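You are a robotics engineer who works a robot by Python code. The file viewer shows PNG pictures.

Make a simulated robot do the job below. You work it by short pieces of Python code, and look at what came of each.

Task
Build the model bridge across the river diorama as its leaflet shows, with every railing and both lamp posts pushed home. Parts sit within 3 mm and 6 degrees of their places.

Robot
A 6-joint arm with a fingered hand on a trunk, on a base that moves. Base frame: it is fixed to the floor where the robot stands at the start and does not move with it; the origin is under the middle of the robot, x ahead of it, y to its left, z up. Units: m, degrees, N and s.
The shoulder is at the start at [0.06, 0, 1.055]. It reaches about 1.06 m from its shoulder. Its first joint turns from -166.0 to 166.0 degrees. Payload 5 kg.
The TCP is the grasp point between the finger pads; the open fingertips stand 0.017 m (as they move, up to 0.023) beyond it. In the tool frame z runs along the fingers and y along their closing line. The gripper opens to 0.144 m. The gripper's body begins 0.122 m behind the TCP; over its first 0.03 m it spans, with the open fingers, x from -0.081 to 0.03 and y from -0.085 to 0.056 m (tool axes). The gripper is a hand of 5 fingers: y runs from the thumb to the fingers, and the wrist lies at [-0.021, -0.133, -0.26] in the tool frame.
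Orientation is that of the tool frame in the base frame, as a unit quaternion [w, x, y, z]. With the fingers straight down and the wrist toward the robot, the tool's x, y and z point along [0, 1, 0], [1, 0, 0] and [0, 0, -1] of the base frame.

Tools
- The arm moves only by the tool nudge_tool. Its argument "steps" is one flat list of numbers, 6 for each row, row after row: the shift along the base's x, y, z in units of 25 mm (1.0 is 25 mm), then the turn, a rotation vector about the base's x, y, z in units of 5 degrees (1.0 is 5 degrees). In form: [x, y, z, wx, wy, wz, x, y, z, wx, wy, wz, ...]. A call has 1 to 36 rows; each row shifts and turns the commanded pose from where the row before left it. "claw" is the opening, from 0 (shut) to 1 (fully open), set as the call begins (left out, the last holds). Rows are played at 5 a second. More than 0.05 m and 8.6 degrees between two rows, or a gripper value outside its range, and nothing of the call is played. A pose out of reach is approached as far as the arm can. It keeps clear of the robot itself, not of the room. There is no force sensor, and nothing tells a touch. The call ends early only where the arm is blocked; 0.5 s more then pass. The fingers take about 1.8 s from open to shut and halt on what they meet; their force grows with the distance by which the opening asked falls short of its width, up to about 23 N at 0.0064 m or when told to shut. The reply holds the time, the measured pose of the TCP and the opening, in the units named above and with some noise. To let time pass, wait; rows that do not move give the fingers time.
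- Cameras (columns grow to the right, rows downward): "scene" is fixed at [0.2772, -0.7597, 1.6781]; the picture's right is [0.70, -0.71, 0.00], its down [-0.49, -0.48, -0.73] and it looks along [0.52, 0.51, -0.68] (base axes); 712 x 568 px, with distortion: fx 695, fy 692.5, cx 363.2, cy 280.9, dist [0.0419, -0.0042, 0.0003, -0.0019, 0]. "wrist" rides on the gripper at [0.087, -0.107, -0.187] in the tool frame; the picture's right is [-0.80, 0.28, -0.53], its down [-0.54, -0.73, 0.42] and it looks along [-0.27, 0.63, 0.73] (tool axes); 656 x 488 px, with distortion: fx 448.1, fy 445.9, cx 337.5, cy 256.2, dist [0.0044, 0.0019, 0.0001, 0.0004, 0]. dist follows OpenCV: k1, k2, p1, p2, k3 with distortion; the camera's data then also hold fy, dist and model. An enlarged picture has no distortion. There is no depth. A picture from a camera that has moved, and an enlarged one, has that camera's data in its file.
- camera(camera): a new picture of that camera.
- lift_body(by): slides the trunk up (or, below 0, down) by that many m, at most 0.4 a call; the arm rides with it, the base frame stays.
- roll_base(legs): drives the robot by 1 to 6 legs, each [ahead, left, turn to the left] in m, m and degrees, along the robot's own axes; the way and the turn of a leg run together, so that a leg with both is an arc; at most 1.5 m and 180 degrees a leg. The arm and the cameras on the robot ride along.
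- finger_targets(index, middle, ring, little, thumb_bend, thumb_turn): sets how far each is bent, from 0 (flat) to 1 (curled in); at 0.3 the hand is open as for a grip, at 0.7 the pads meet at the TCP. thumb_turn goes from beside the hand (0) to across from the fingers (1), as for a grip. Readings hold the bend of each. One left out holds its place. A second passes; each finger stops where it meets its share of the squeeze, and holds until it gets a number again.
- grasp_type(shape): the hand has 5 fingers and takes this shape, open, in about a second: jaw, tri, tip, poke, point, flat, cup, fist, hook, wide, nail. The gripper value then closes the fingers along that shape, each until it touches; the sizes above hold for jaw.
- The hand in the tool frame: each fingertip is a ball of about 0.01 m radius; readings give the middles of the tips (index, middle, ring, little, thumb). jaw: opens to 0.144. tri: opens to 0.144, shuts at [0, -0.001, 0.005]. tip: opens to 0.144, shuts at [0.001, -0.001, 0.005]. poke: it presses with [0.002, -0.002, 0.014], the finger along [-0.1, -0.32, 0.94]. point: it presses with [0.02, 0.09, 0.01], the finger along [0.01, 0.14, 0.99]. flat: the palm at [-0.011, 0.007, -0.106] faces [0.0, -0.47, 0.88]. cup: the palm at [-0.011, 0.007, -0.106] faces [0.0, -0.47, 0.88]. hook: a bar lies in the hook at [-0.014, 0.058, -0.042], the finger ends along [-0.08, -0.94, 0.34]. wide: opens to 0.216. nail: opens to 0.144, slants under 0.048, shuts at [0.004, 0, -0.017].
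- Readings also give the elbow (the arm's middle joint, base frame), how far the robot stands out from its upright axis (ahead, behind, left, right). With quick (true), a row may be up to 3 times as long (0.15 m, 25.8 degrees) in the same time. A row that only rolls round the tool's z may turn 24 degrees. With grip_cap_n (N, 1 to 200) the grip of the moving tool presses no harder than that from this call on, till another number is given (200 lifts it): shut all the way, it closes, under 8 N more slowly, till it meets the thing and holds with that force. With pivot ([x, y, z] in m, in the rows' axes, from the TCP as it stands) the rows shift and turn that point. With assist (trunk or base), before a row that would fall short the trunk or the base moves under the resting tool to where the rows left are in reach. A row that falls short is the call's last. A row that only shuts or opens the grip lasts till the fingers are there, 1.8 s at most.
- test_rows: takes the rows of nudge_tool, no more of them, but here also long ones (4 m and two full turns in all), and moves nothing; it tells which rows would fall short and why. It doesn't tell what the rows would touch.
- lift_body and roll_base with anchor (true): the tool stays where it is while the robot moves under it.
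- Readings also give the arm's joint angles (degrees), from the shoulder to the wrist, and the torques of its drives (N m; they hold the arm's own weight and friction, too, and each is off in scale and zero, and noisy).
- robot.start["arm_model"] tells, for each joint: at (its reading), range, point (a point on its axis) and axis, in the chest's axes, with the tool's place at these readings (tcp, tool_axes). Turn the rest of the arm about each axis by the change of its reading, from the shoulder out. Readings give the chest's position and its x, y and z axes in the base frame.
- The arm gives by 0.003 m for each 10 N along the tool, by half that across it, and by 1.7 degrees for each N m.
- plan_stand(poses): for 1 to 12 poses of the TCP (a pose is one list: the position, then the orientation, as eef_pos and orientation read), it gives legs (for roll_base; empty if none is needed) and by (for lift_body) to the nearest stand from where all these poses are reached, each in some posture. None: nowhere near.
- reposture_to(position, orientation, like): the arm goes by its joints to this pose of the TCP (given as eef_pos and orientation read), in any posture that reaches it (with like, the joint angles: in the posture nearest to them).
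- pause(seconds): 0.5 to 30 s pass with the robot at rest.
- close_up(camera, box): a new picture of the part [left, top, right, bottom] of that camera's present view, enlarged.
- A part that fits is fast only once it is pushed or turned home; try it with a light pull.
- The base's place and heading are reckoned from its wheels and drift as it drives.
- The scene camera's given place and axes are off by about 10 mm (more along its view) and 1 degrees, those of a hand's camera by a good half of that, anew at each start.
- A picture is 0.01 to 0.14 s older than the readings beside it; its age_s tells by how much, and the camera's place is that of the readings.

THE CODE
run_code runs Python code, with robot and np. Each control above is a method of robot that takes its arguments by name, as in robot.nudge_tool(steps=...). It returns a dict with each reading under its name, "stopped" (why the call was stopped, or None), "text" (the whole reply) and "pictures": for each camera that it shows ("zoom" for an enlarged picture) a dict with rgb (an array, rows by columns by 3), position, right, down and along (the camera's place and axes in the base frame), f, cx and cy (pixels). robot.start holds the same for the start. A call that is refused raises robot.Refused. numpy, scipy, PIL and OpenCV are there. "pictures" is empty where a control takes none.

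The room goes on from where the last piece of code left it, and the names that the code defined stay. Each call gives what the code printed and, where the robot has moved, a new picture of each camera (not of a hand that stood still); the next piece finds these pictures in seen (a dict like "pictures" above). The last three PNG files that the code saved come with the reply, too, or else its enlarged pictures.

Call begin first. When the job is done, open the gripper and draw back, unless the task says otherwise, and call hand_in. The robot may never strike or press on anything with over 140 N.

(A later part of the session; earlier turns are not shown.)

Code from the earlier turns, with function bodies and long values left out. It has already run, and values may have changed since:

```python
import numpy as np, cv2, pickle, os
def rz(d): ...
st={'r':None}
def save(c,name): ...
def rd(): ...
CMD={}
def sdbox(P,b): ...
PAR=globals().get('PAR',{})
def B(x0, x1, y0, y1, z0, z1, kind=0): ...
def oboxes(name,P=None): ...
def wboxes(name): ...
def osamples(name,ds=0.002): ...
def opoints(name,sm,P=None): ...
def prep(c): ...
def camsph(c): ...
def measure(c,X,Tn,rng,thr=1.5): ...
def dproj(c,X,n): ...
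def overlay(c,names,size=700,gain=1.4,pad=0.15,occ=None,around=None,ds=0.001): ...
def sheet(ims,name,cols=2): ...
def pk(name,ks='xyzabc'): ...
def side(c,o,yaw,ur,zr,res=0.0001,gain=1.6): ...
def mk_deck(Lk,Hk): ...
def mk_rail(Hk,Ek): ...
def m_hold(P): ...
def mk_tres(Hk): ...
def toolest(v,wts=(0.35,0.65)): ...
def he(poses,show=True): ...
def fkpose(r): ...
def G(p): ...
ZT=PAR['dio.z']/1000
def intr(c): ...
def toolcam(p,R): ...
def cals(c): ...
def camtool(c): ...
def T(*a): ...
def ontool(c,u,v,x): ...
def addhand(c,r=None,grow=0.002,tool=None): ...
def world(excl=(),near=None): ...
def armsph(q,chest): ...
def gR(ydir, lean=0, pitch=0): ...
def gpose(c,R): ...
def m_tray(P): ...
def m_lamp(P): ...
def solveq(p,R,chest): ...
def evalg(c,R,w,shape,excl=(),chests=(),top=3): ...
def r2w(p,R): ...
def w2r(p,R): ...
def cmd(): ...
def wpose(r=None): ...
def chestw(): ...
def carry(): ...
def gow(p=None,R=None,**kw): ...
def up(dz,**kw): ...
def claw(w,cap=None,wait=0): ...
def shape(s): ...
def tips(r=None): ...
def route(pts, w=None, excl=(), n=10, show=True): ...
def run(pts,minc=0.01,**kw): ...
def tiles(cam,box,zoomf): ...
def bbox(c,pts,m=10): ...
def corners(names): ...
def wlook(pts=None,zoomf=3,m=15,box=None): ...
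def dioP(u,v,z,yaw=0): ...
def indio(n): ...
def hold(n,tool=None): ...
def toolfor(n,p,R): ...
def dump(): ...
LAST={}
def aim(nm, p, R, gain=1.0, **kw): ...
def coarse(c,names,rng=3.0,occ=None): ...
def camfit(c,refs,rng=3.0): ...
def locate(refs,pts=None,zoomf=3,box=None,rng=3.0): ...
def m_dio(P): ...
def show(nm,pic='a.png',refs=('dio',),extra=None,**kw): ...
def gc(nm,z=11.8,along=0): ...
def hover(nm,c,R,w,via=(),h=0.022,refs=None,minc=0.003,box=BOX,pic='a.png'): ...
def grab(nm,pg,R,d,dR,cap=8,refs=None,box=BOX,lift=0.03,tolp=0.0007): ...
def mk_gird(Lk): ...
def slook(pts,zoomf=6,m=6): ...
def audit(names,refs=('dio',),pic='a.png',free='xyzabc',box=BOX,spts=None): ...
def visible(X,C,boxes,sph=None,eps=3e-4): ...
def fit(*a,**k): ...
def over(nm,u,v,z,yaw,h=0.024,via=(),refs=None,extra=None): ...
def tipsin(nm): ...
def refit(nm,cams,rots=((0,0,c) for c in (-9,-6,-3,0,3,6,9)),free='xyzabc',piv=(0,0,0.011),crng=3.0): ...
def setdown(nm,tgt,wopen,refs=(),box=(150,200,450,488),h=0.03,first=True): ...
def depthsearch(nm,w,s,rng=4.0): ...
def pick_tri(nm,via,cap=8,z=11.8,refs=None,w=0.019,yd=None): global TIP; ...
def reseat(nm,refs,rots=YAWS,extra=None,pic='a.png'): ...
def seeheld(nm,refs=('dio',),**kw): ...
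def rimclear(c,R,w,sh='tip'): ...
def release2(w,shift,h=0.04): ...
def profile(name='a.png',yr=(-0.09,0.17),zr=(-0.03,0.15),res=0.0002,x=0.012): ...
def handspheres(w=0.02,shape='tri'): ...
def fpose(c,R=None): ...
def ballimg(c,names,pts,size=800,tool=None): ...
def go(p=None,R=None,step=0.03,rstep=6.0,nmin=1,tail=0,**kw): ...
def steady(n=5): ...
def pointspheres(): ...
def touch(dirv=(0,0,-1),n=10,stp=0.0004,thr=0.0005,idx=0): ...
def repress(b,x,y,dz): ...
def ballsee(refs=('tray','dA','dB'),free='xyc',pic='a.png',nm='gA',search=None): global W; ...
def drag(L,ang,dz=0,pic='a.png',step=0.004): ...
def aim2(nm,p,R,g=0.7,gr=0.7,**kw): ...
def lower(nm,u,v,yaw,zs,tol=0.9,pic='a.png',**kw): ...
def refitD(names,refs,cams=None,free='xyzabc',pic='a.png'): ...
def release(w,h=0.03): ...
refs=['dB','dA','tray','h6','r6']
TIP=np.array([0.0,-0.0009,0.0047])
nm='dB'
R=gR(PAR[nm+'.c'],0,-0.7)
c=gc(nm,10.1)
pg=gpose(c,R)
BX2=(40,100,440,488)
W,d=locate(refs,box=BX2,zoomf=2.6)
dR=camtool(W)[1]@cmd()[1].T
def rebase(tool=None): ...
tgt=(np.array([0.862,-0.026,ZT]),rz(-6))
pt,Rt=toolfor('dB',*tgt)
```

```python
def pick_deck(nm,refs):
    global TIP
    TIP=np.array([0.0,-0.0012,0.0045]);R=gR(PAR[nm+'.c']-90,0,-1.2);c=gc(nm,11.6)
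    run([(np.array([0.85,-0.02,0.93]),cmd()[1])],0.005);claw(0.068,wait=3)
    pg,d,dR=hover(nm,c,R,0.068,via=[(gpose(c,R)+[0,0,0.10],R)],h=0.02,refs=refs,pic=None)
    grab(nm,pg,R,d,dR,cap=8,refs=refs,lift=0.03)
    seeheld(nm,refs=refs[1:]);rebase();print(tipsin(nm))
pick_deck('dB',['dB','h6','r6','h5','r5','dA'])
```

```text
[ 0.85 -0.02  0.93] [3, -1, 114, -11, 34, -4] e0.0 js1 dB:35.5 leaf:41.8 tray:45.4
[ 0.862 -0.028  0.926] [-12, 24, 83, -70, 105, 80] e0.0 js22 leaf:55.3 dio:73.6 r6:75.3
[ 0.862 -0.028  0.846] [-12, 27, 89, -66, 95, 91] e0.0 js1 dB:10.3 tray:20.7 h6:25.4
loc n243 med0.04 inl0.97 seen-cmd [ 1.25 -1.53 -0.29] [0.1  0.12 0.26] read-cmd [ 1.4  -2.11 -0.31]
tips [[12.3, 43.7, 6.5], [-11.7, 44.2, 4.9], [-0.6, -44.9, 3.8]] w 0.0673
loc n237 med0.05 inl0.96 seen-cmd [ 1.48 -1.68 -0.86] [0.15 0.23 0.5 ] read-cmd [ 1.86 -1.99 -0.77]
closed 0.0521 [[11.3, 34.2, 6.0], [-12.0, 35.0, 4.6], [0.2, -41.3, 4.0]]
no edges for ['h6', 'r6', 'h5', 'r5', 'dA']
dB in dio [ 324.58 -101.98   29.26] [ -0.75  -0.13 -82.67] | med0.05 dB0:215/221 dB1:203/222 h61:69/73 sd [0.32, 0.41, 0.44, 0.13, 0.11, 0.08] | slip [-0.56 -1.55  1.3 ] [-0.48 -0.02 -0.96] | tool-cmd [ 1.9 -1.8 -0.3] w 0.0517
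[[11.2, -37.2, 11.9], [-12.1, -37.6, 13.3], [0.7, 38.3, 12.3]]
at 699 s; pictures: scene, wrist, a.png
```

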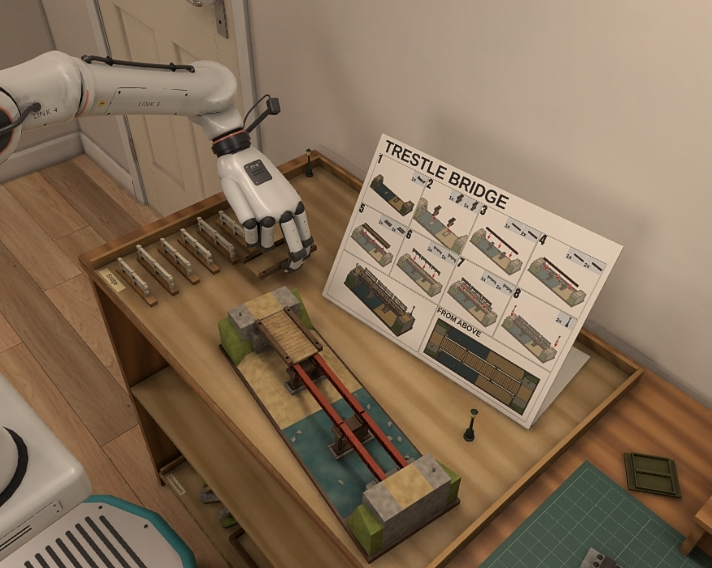

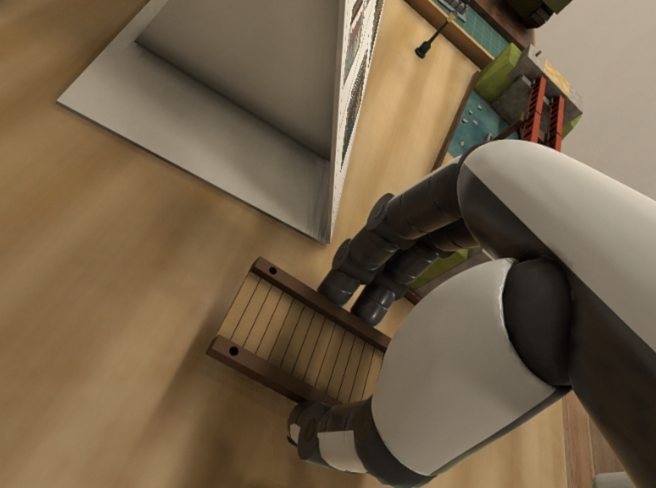

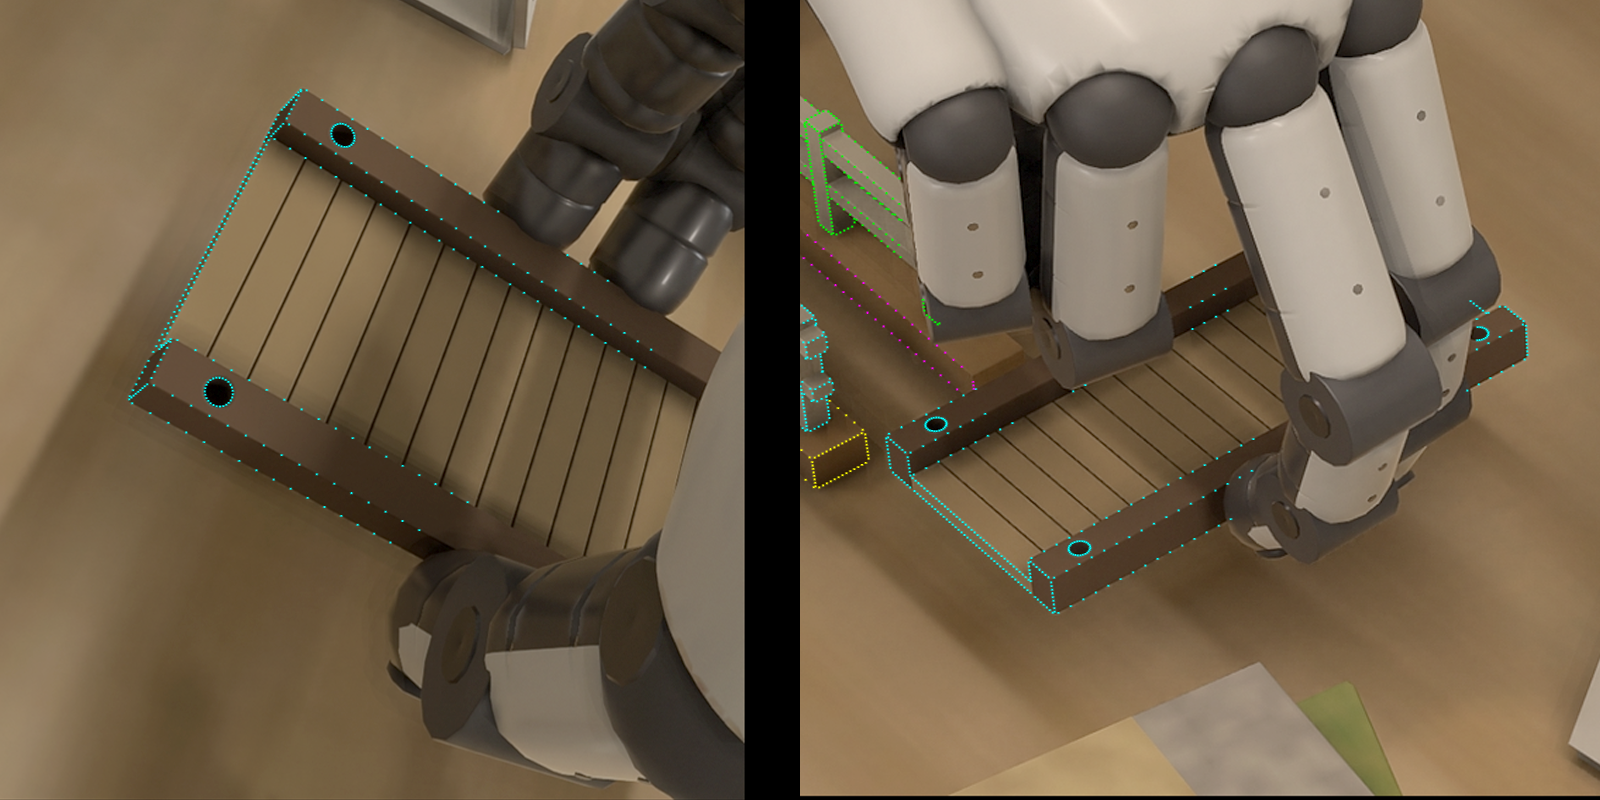

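```python
REF=['dio','t1','t2','gE','gF','gB','gD','gC','gA','dC']
ex_=np.array([dioP(u,v,z)[0] for u in(-80,100) for v in(-30,30) for z in(60,80)])
run([(np.array([0.84,-0.02,0.95]),cmd()[1]),(np.array([0.76,-0.10,0.99]),gR(-40,0,-1.2))],0.005,step=0.02,rstep=5)
over('dB',-1.5,0,69.9,0,h=0.02,refs=REF,extra=ex_);print(tipsin('dB'))
```

```text
[ 0.84 -0.02  0.95] [-13, 19, 85, -71, 108, 79] e0.0 js1 r6:40.4 tray:40.6 part-r5:43.2
[ 0.76 -0.1   0.99] [4, -15, 118, -44, 55, 35] e0.0 js9 part-dio:68.7 dio:71.2 part-dC:78.0
[ 0.74 -0.1   0.99] [4, -18, 121, -44, 56, 35] e0.0 js0 part-dC:82.9 dC:85.4 dio:85.8
[ 0.695 -0.322  0.967] [48, -5, 112, 17, 52, -65] e0.0 js12 part-dC:60.3 dC:62.9 gE:67.6
[ 0.695 -0.322  0.917] [48, -2, 117, 23, 45, -69] e0.0 js1 part-dC:10.4 gE:19.4 part-gE:19.7
dB in dio [-1.64 -1.12 90.17] [0.49 0.68 0.01] | med0.07 dB0:222/226 dB1:200/209 dio0:71/136 dio1:117/133 sd [0.09, 0.1, 0.15, 0.14, 0.17, 0.08] | slip [-0.16  0.17  0.01] [ 0.18 -0.42 -0.02] | tool-cmd [ 1.  -0.1  0.3] w 0.0529
[[12.2, -36.4, 11.4], [-12.9, -37.2, 12.0], [1.5, 38.3, 12.8]]
at 710 s; pictures: scene, wrist, a.png
```

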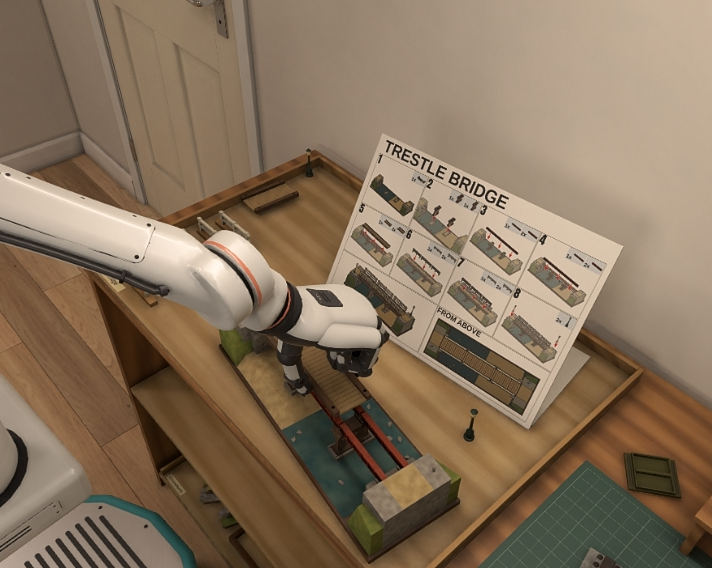

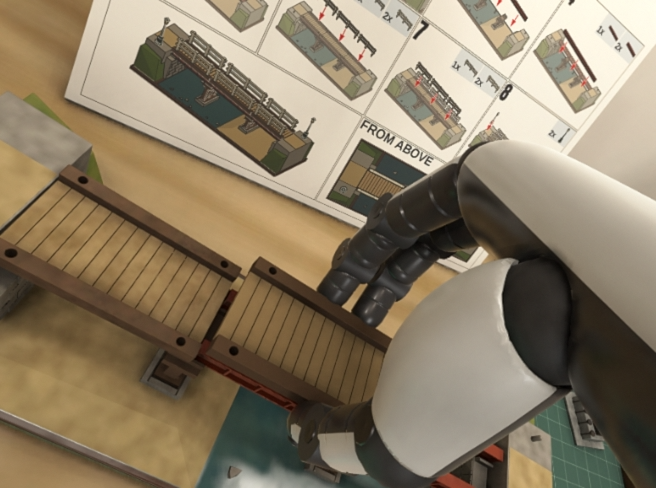

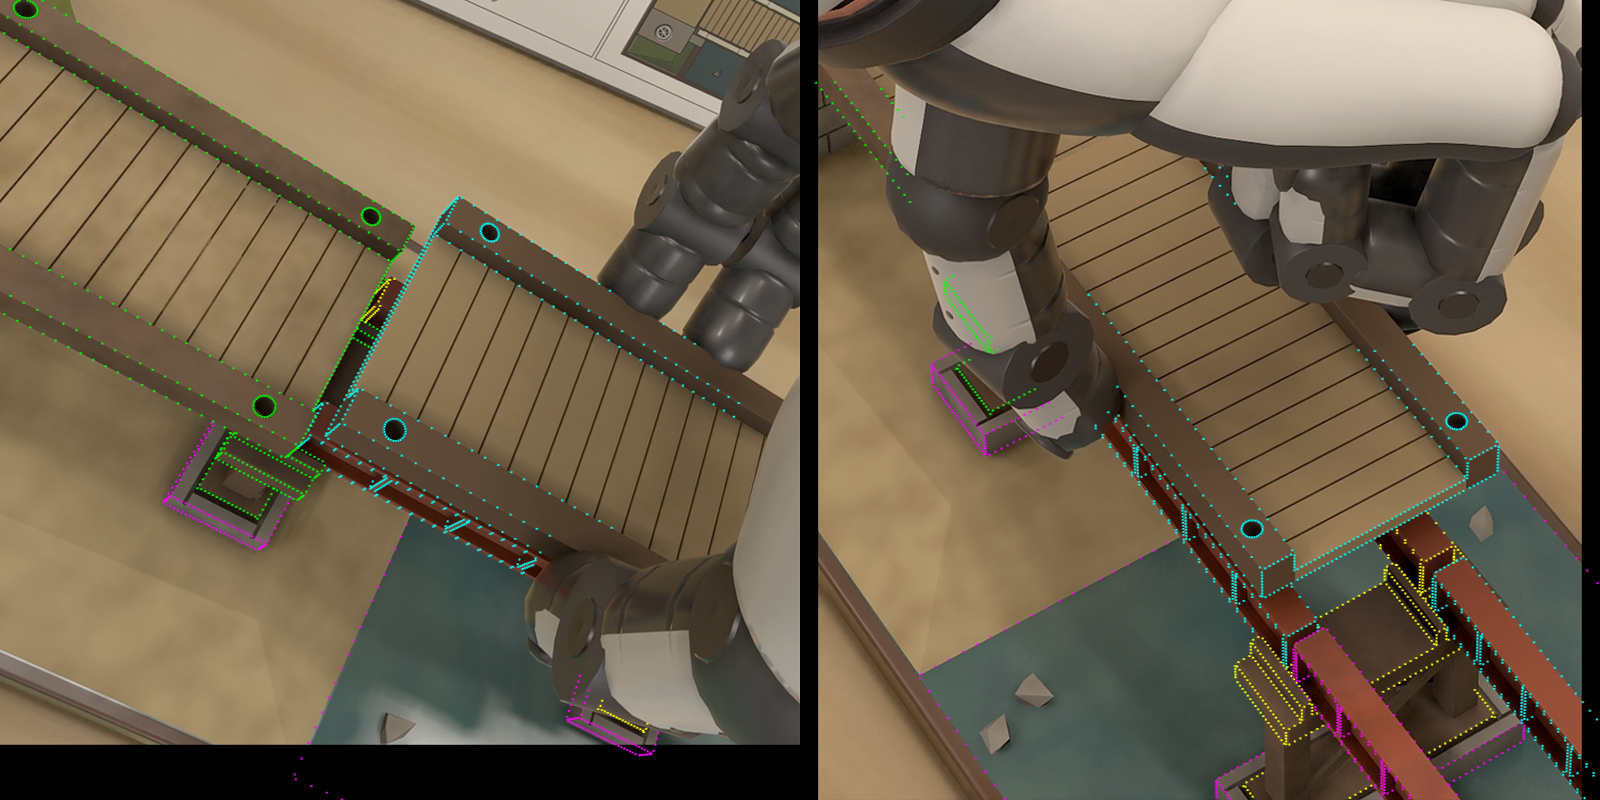

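```python
ok=lower('dB',-1.2,0.1,0,[82,78.5,76.5,74],refs=REF,extra=ex_,pic=None);print(ok)
if ok: ok=lower('dB',0.1,0.1,0,[71.5,70.0],refs=REF,extra=ex_);print(ok)
else: show('dB',refs=REF,extra=ex_)
```

```text
dB in dio [-1.3  -0.35 81.32] [ 0.   -0.19  0.  ] | med0.06 dB0:225/228 dB1:191/200 dio0:101/131 dio1:112/131 sd [0.09, 0.09, 0.15, 0.14, 0.17, 0.08] | slip [ 0.07 -0.19 -0.18] [0.12 0.07 0.06] | tool-cmd [ 1.6 -0.5 -0.6] w 0.0529
dB in dio [-1.03  0.05 78.6 ] [ 0.03 -0.18 -0.01] | med0.06 dB0:225/228 dB1:194/199 dio0:106/134 dio1:106/131 sd [0.09, 0.09, 0.15, 0.15, 0.17, 0.08] | slip [-0.01  0.05  0.06] [-0.03 -0.04  0.01] | tool-cmd [ 1.5 -0.3 -0.4] w 0.0529
dB in dio [-0.72  0.41 76.88] [ 0.   -0.19 -0.01] | med0.06 dB0:219/223 dB1:192/201 dio0:107/134 dio1:100/129 sd [0.09, 0.09, 0.15, 0.15, 0.17, 0.08] | slip [0.01 0.02 0.06] [-0.02  0.04  0.01] | tool-cmd [ 1.3  0.2 -0. ] w 0.0529
dB in dio [-1.82  0.48 73.99] [-0.   -0.13  0.01] | med0.06 dB0:226/227 dB1:190/199 dio0:81/130 dio1:95/126 sd [0.09, 0.09, 0.15, 0.15, 0.17, 0.08] | slip [-0.02 -0.08 -0.23] [ 0.06 -0.15 -0.01] | tool-cmd [ 0.9 -0.5 -0.2] w 0.0529
True
dB in dio [ 0.39 -0.35 71.59] [ 0.22 -0.26  0.4 ] | med0.05 dB0:198/215 dB1:188/200 dio0:103/129 dio1:98/126 sd [0.1, 0.11, 0.15, 0.15, 0.18, 0.09] | slip [ 0.34 -0.12 -0.12] [ 0.2   0.57 -0.35] | tool-cmd [ 1.4 -0.6 -0.3] w 0.0529
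dB in dio [-0.2   0.5  69.95] [ 0.22 -0.07  0.36] | med0.06 dB0:206/214 dB1:196/204 dio0:110/129 dio1:91/126 sd [0.09, 0.1, 0.15, 0.15, 0.18, 0.09] | slip [-0.08  0.1   0.24] [-0.11 -0.21  0.06] | tool-cmd [ 0.8 -0.8 -0.1] w 0.0529
True
at 716 s; pictures: scene, wrist, a.png
```

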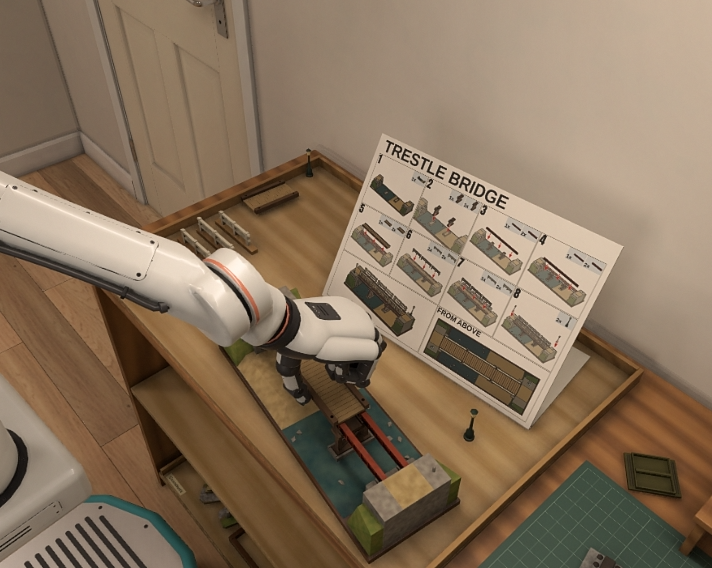

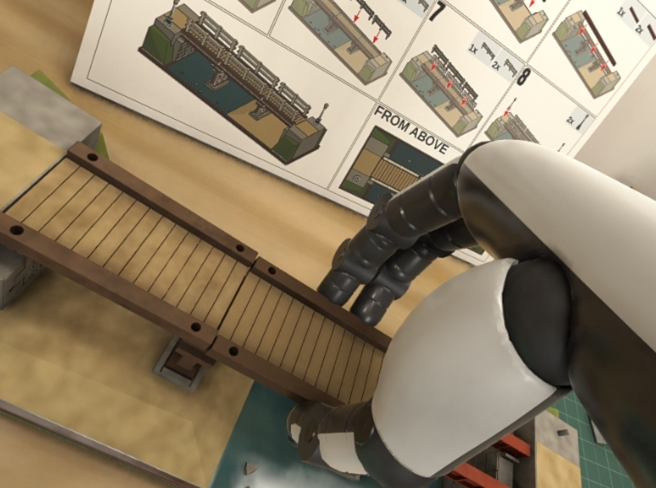

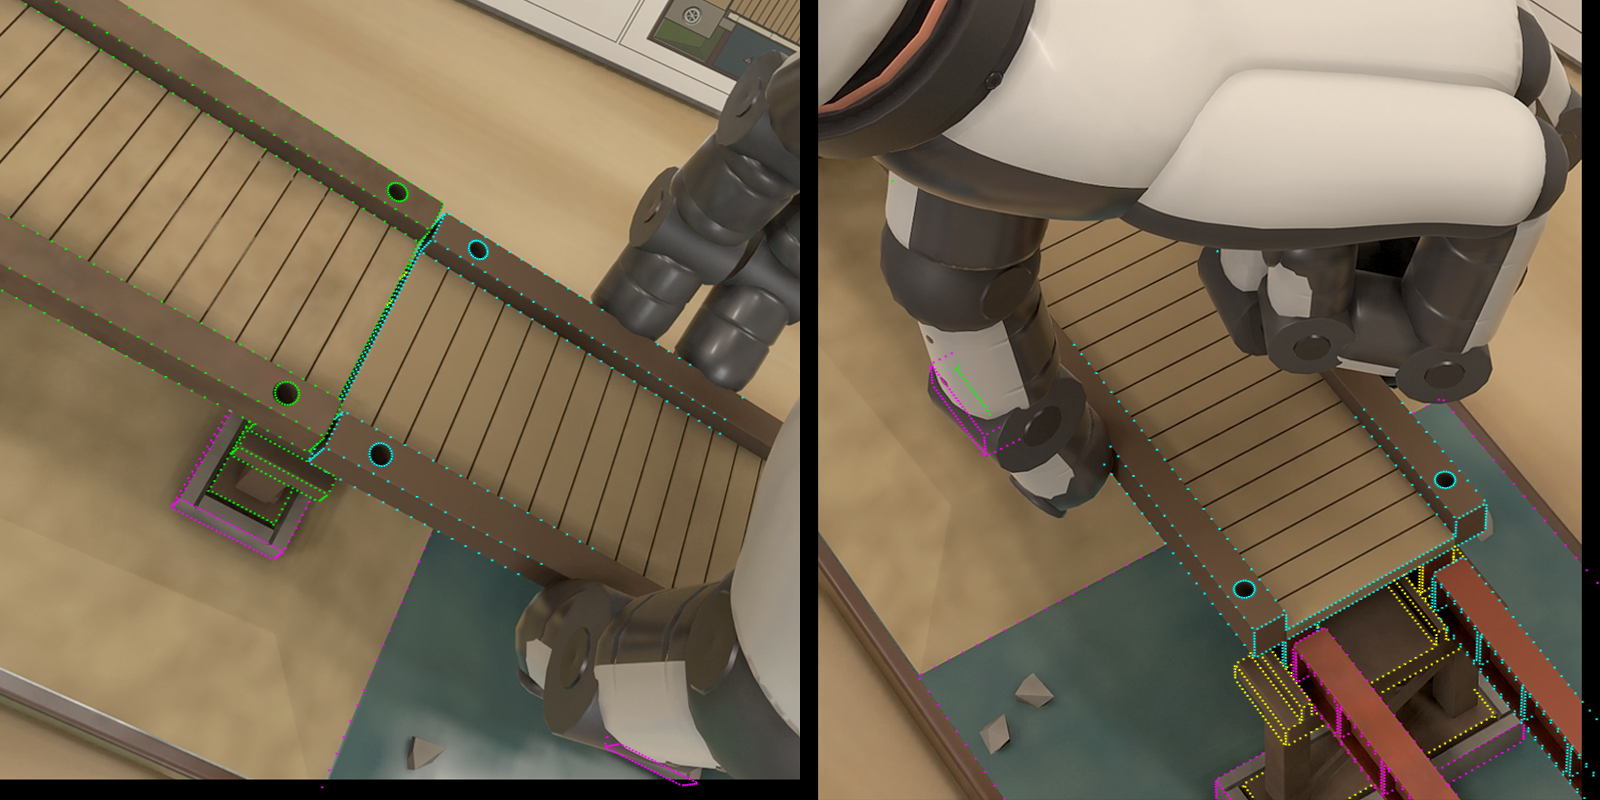

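```python
claw(0,cap=2,wait=3);release(0.068,0.05)
audit(['dB','dC'],refs=['dio','t1','t2','gF','gC','gE','gD'],box=(0,100,400,488))
dump()
```

```text
open 0.067 [[12.6, 43.7, 6.1], [-12.3, 43.4, 5.5], [0.0, -45.2, 4.3]]
  dB [-0.54  0.19 69.94] [-0.07 -0.13  0.12] 0:236/269 1:330/344
  dC [113.22  -0.3   70.37] [ 0.01 -0.25  0.45] 0:339/351 1:137/141
at 722 s; pictures: scene, wrist, a.png
```

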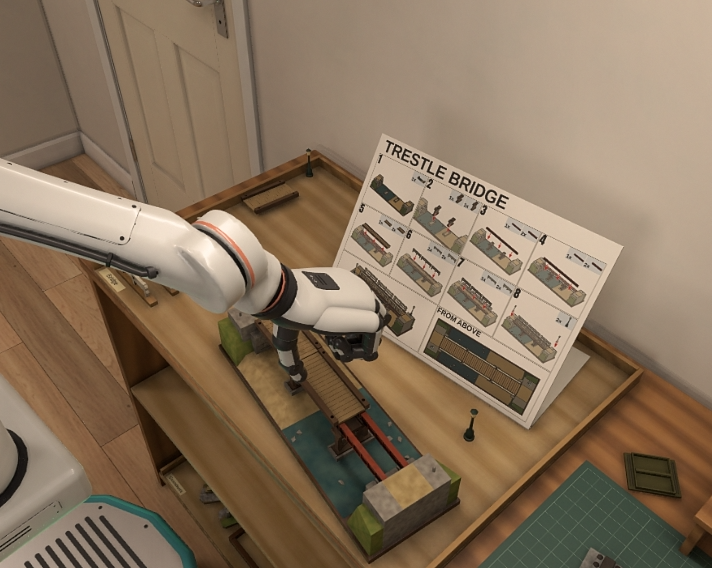

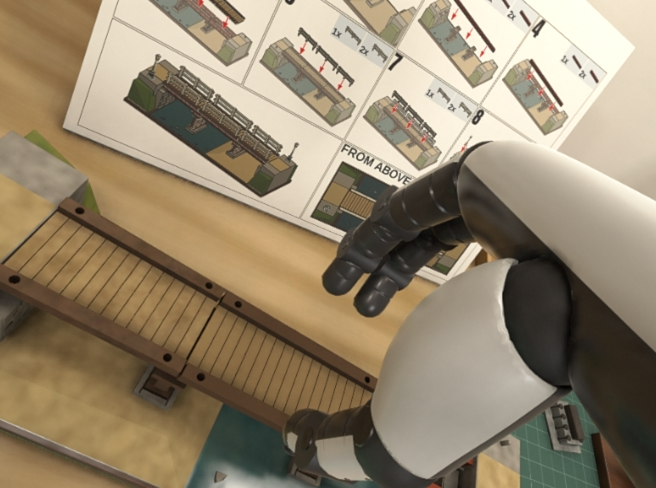

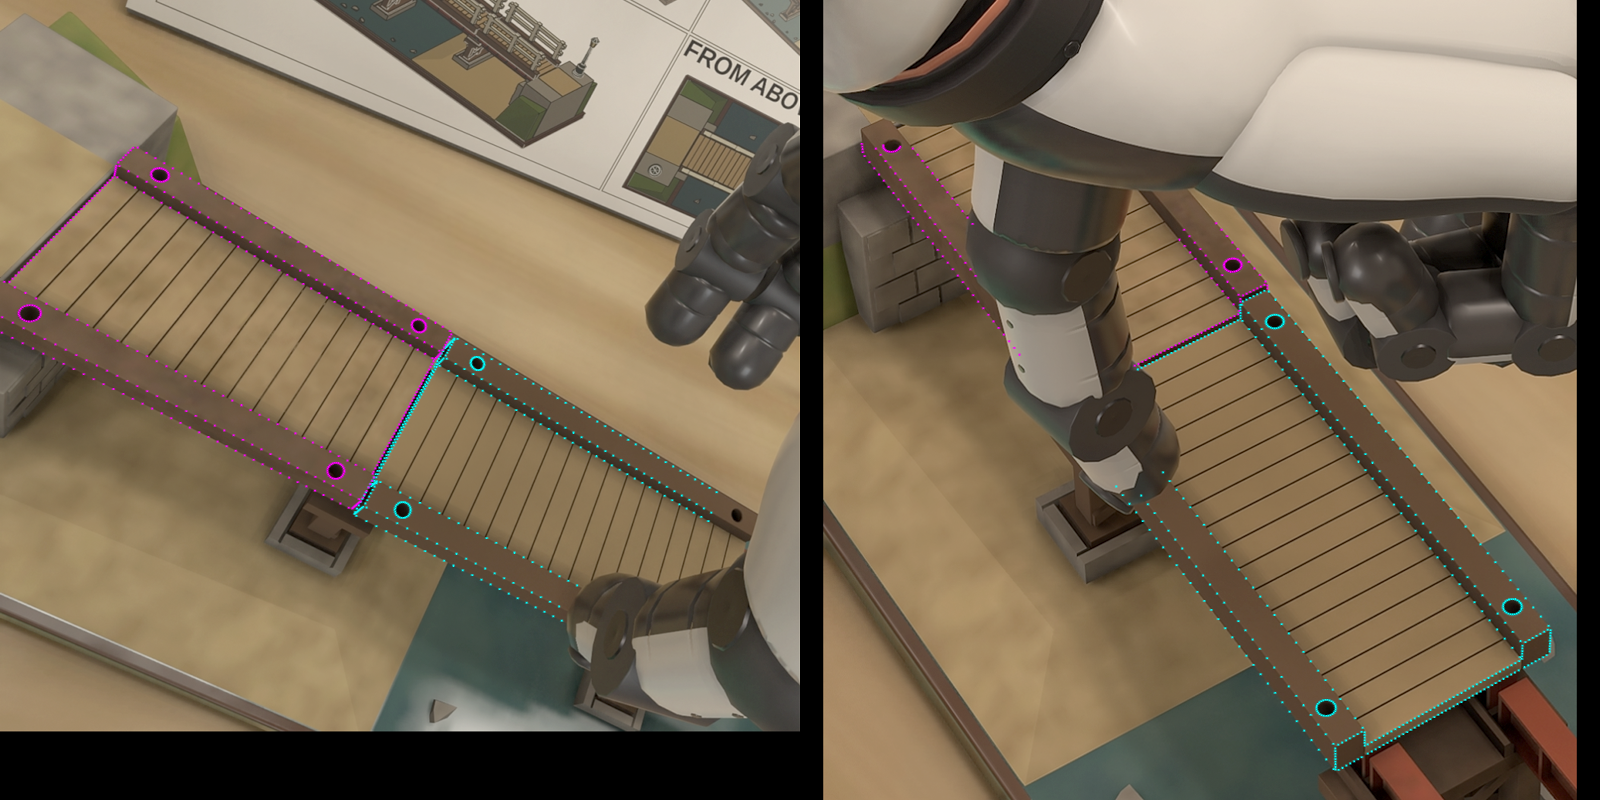

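```python
nm='dA';TIP=np.array([0.0,-0.0009,0.0047]);R=gR(PAR[nm+'.c'],0,-0.7)
run([(np.array([0.70,-0.3,0.99]),gR(-12,0,-1)),(np.array([0.90,0.10,0.97]),R)],0.01)
claw(0.115,cap=8,wait=4);rd();print(tips(),st['r']['grip_width'])
run([(gpose(gc(nm,10),R)+[0,0,0.045],R)],0.01)
refs=['dA','tray','h6','r6']
W=wlook(None,2.6,box=BX2);camfit(W,refs);fit(refs,[W],pk('dA','xyc'),[0],rngs=(0.8,0.5,0.3));print((camtool(W)[0]-cmd()[0])*1000)
save(overlay(W,['dA','tray'],900,around=corners(['dA']),pad=0.4),'a.png')
print('gap to rim',min(sdbox(corners(['dA']),b).min() for b in wboxes('tray')[:3]))
```

```text
[ 0.7  -0.3   0.99] [46, -7, 112, 14, 54, -63] e0.0 js1 dB:42.3 gE:53.8 gD:56.0
[0.9  0.1  0.97] [-12, 7, 99, -32, 47, 19] e0.0 js10 dC:73.8 dio:77.3 dB:77.3
[[13.4, 67.0, 5.9], [-11.7, 67.4, 6.6], [-0.3, -69.3, 5.6]] 0.1172
[0.99 0.15 0.87] [-15, 27, 87, -36, 39, 31] e0.0 js2 l1:21.8 tray:32.9 dA:34.8
n 363 median mm 0.044 inl 0.88 dA.x=989.26(0.35) dA.y=150.11(0.11) dA.c=-8.68(0.08)
[ 0.4433  0.6481 -0.0965]
gap to rim 0.0008031808166288007
at 731 s; pictures: scene, wrist, a.png
```

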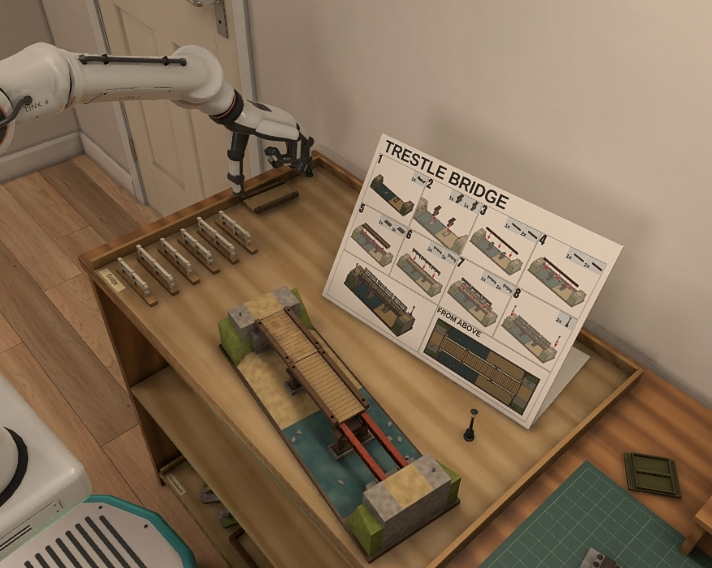

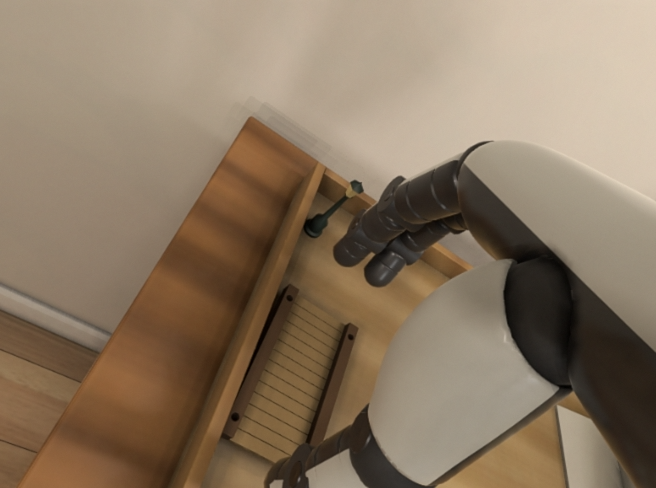

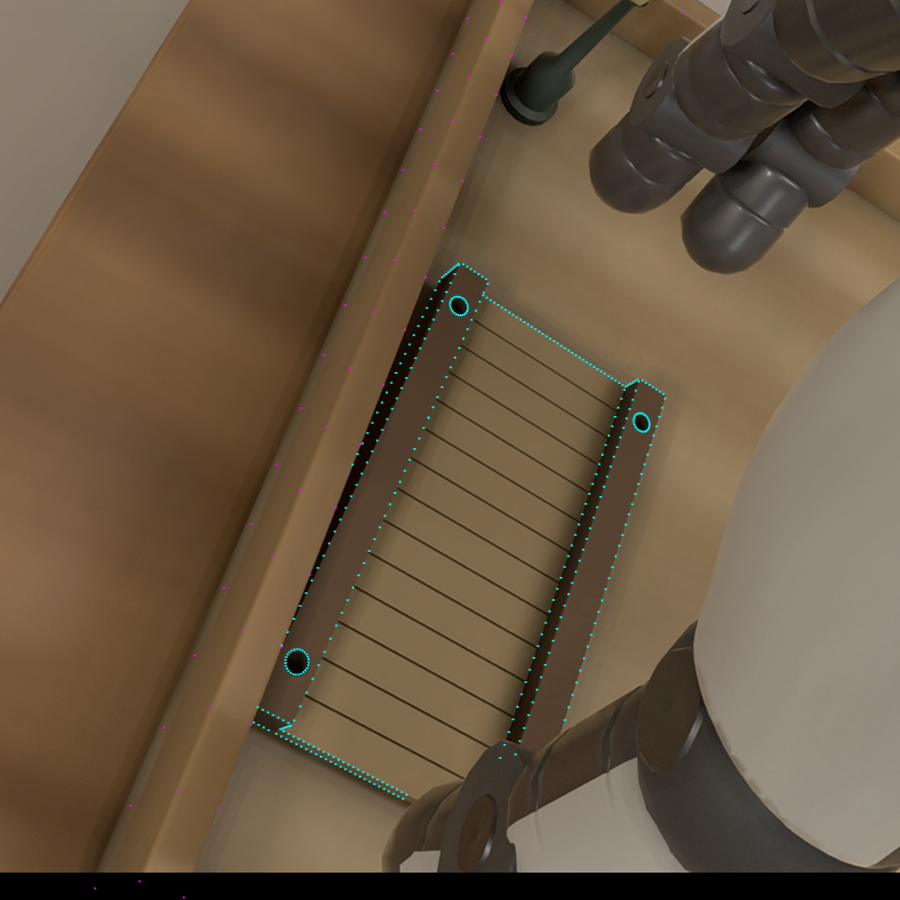

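```python
R=gR(PAR[nm+'.c'],0,-0.6);c=gc(nm,10.1);pg=gpose(c,R);d=camtool(W)[0]-cmd()[0];dR=camtool(W)[1]@cmd()[1].T
gow(pg-d+[0,0,0.018],dR.T@R,step=0.01);W,d=locate(refs,box=BX2,zoomf=2.6);dR=camtool(W)[1]@cmd()[1].T
grab(nm,pg,R,d,dR,cap=8,refs=refs,box=BX2,lift=0)
gow(cmd()[0]+[0,-0.003,0.003],step=0.002);gow(cmd()[0]+[0,-0.012,0.008],step=0.004)
seeheld(nm,refs=['tray','h6','r6'],box=BX2);print(tipsin(nm));rebase()
```

```text
loc n334 med0.05 inl0.90 seen-cmd [-0.15  1.11  0.06] [-0.08 -0.02  0.14] read-cmd [0.94 0.12 0.56]
loc n315 med0.04 inl0.90 seen-cmd [-0.28  0.3  -0.18] [-0.08  0.01  0.24] read-cmd [-0.45 -0.83  0.61]
closed 0.1004 [[11.9, 60.4, 6.5], [-11.8, 59.4, 5.3], [0.1, -59.5, 5.3]]
dA in dio [ 508.38 -192.52    9.94] [  0.87  -0.1  -86.67] | med0.05 dA0:231/236 dA1:244/282 tray0:51/80 tray1:25/41 sd [0.14, 0.08, 0.12, 0.11, 0.09, 0.06] | slip [-0.53  0.71  1.  ] [-0.39  0.94  0.13] | tool-cmd [-0.2  0.8 -0.3] w 0.0988
[[59.6, 12.1, 10.3], [59.7, -11.0, 10.9], [-59.2, 0.7, 10.3]]
at 739 s; pictures: scene, wrist, a.png
```

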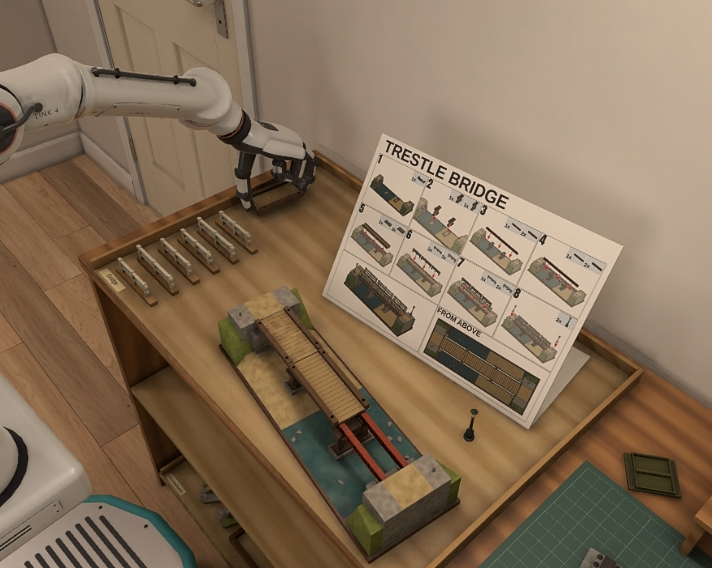

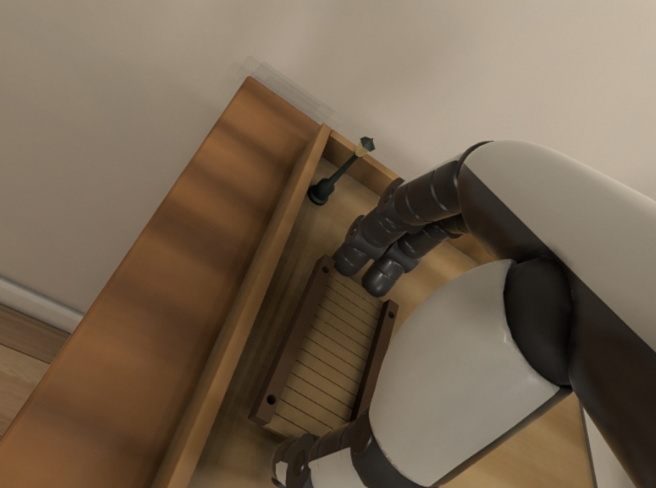

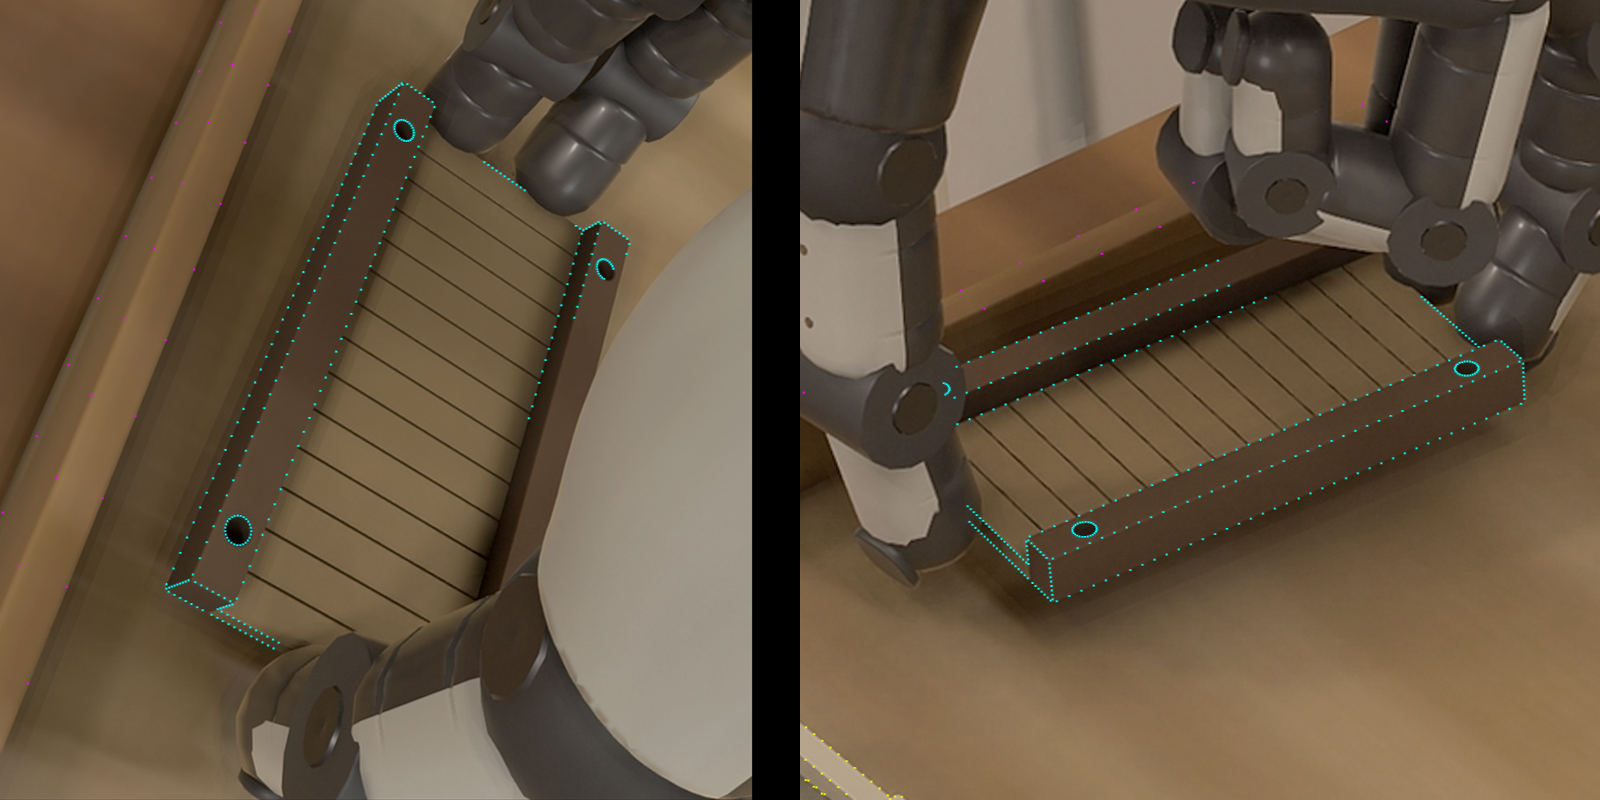

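```python
tgt=(np.array([0.862,-0.026,ZT]),rz(-6))
pt,Rt=toolfor('dA',*tgt)
run([(np.array([0.975,-0.012,pt[2]+0.010]),Rt),(pt+[0,0,0.010],Rt),(pt+[0,0,0.004],Rt)],0.002,step=0.008)
setdown('dA',tgt,0.116,refs=['h6','r6','h5','r5','h4','r4'],box=BX2,h=0.04)
```

```text
[ 0.975 -0.012  0.836] [1, 24, 96, -15, 27, 4] e0.0 js4 tray:10.3 part-tray:15.3 leaf:35.8
[ 0.862 -0.025  0.836] [3, 7, 118, -12, 20, 3] e0.0 js2 tray:10.3 part-tray:15.8 leaf:21.8
[ 0.862 -0.025  0.83 ] [3, 8, 118, -12, 19, 3] e0.0 js0 tray:4.3 part-tray:9.8 leaf:27.0
dA in dio [ 322.57 -102.41    4.76] [  1.96   0.1  -83.32] | med0.03 dA0:223/238 dA1:253/266 h60:66/67 h61:38/42 sd [0.09, 0.07, 0.12, 0.11, 0.09, 0.06] | slip [ 0.39 -0.01  0.37] [-0.04  1.9  -0.24] | tool-cmd [-0.  -1.5  1.1] w 0.0977
over target [-0.  -1.1  4.8] [2.0, 0.1, -5.7]
dA in dio [ 323.39 -103.07    0.27] [  0.29  -0.2  -83.25] | med0.03 dA0:215/226 dA1:255/273 h60:66/67 h61:39/43 sd [0.09, 0.08, 0.12, 0.11, 0.09, 0.06] | slip [-0.02 -0.11 -0.01] [ 0.06  0.1  -0.03] | tool-cmd [ 0.8 -2.1  1.1] w 0.0979
down [ 0.8 -0.5  0.3] [0.3, -0.2, -5.7]
open 0.1154 [[13.3, 68.1, 5.5], [-12.1, 68.6, 5.3], [0.0, -69.1, 3.0]]
refit {(0, 'dA'): (340, 344)} [863.1, -26.6, 810.0, 0.0, 0.0, -5.6]
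n 1523 median mm 0.037 inl 0.90 dA.x=863.12(0.05) dA.y=-26.53(0.04) dA.c=-5.61(0.04)
at 753 s; pictures: scene, wrist, a.png
```

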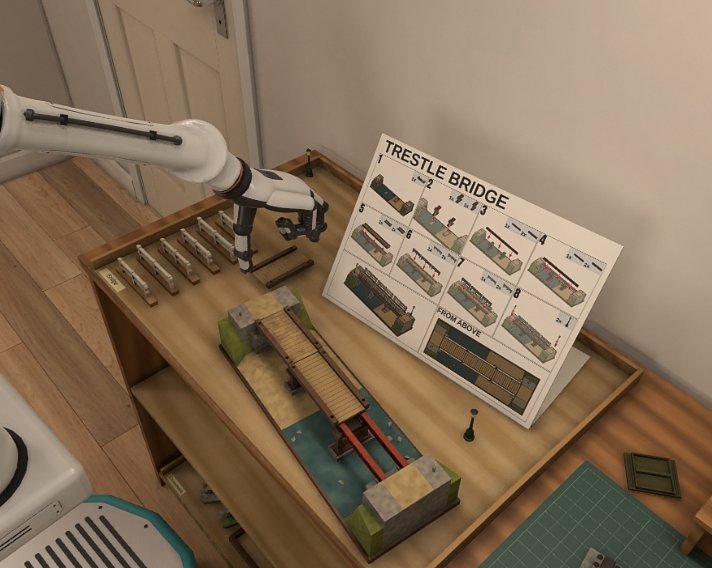

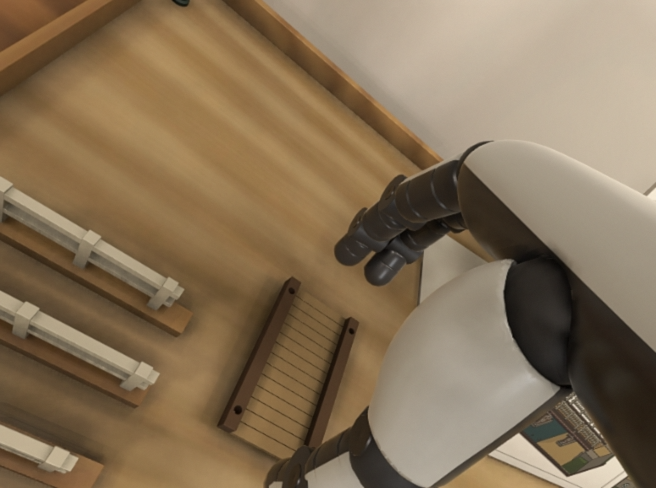

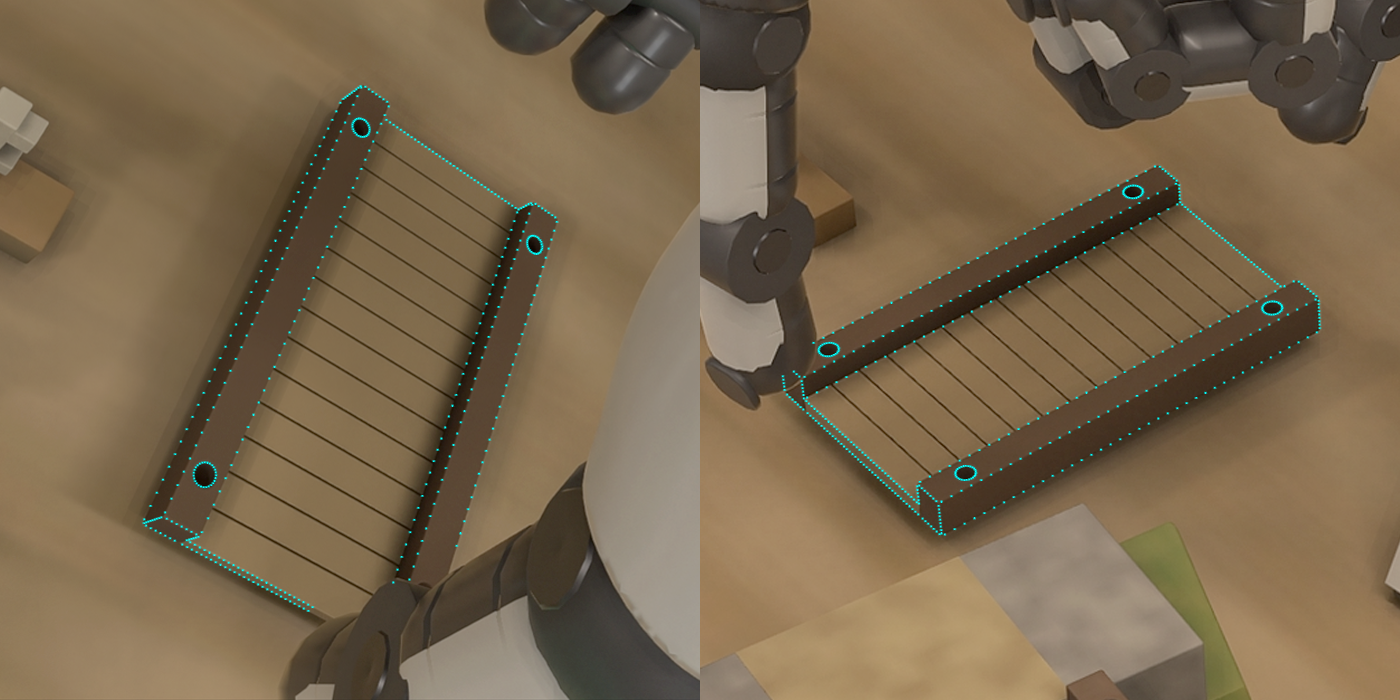

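```python
pick_deck('dA',['dA','h6','r6','h5','r5'])
```

```text
[ 0.85 -0.02  0.93] [1, -1, 113, -19, 36, 1] e0.0 js2 dA:33.9 leaf:43.6 tray:46.1
[ 0.863 -0.028  0.926] [-12, 23, 83, -69, 105, 80] e0.0 js20 leaf:54.1 dio:74.0 r6:74.8
[ 0.863 -0.028  0.846] [-12, 27, 89, -65, 94, 91] e0.0 js1 dA:10.8 tray:20.7 h6:25.0
loc n252 med0.05 inl0.98 seen-cmd [-0.03 -0.95  0.24] [-0.39  0.07  0.21] read-cmd [ 0.58 -0.77 -0.32]
tips [[12.3, 44.0, 5.4], [-13.2, 44.7, 6.4], [0.1, -46.1, 4.0]] w 0.0687
loc n247 med0.06 inl0.98 seen-cmd [ 0.27 -1.17  1.31] [-0.4  -0.19 -0.06] read-cmd [ 0.43 -0.98  1.46]
closed 0.0537 [[12.9, 35.5, 6.6], [-11.9, 33.8, 5.7], [0.2, -40.2, 3.8]]
no edges for ['h6', 'r6', 'h5', 'r5']
dA in dio [ 324.9  -102.68   28.51] [  0.02  -0.4  -84.1 ] | med0.05 dA0:221/228 dA1:176/195 h61:66/69 sd [0.33, 0.42, 0.46, 0.14, 0.14, 0.09] | slip [-0.89 -1.67  0.7 ] [-0.2   0.36  0.88] | tool-cmd [ 0.6 -1.4  0.5] w 0.0537
[[14.5, -38.2, 10.8], [-10.4, -36.9, 11.8], [0.6, 37.3, 12.3]]
at 769 s; pictures: scene, wrist, a.png
```

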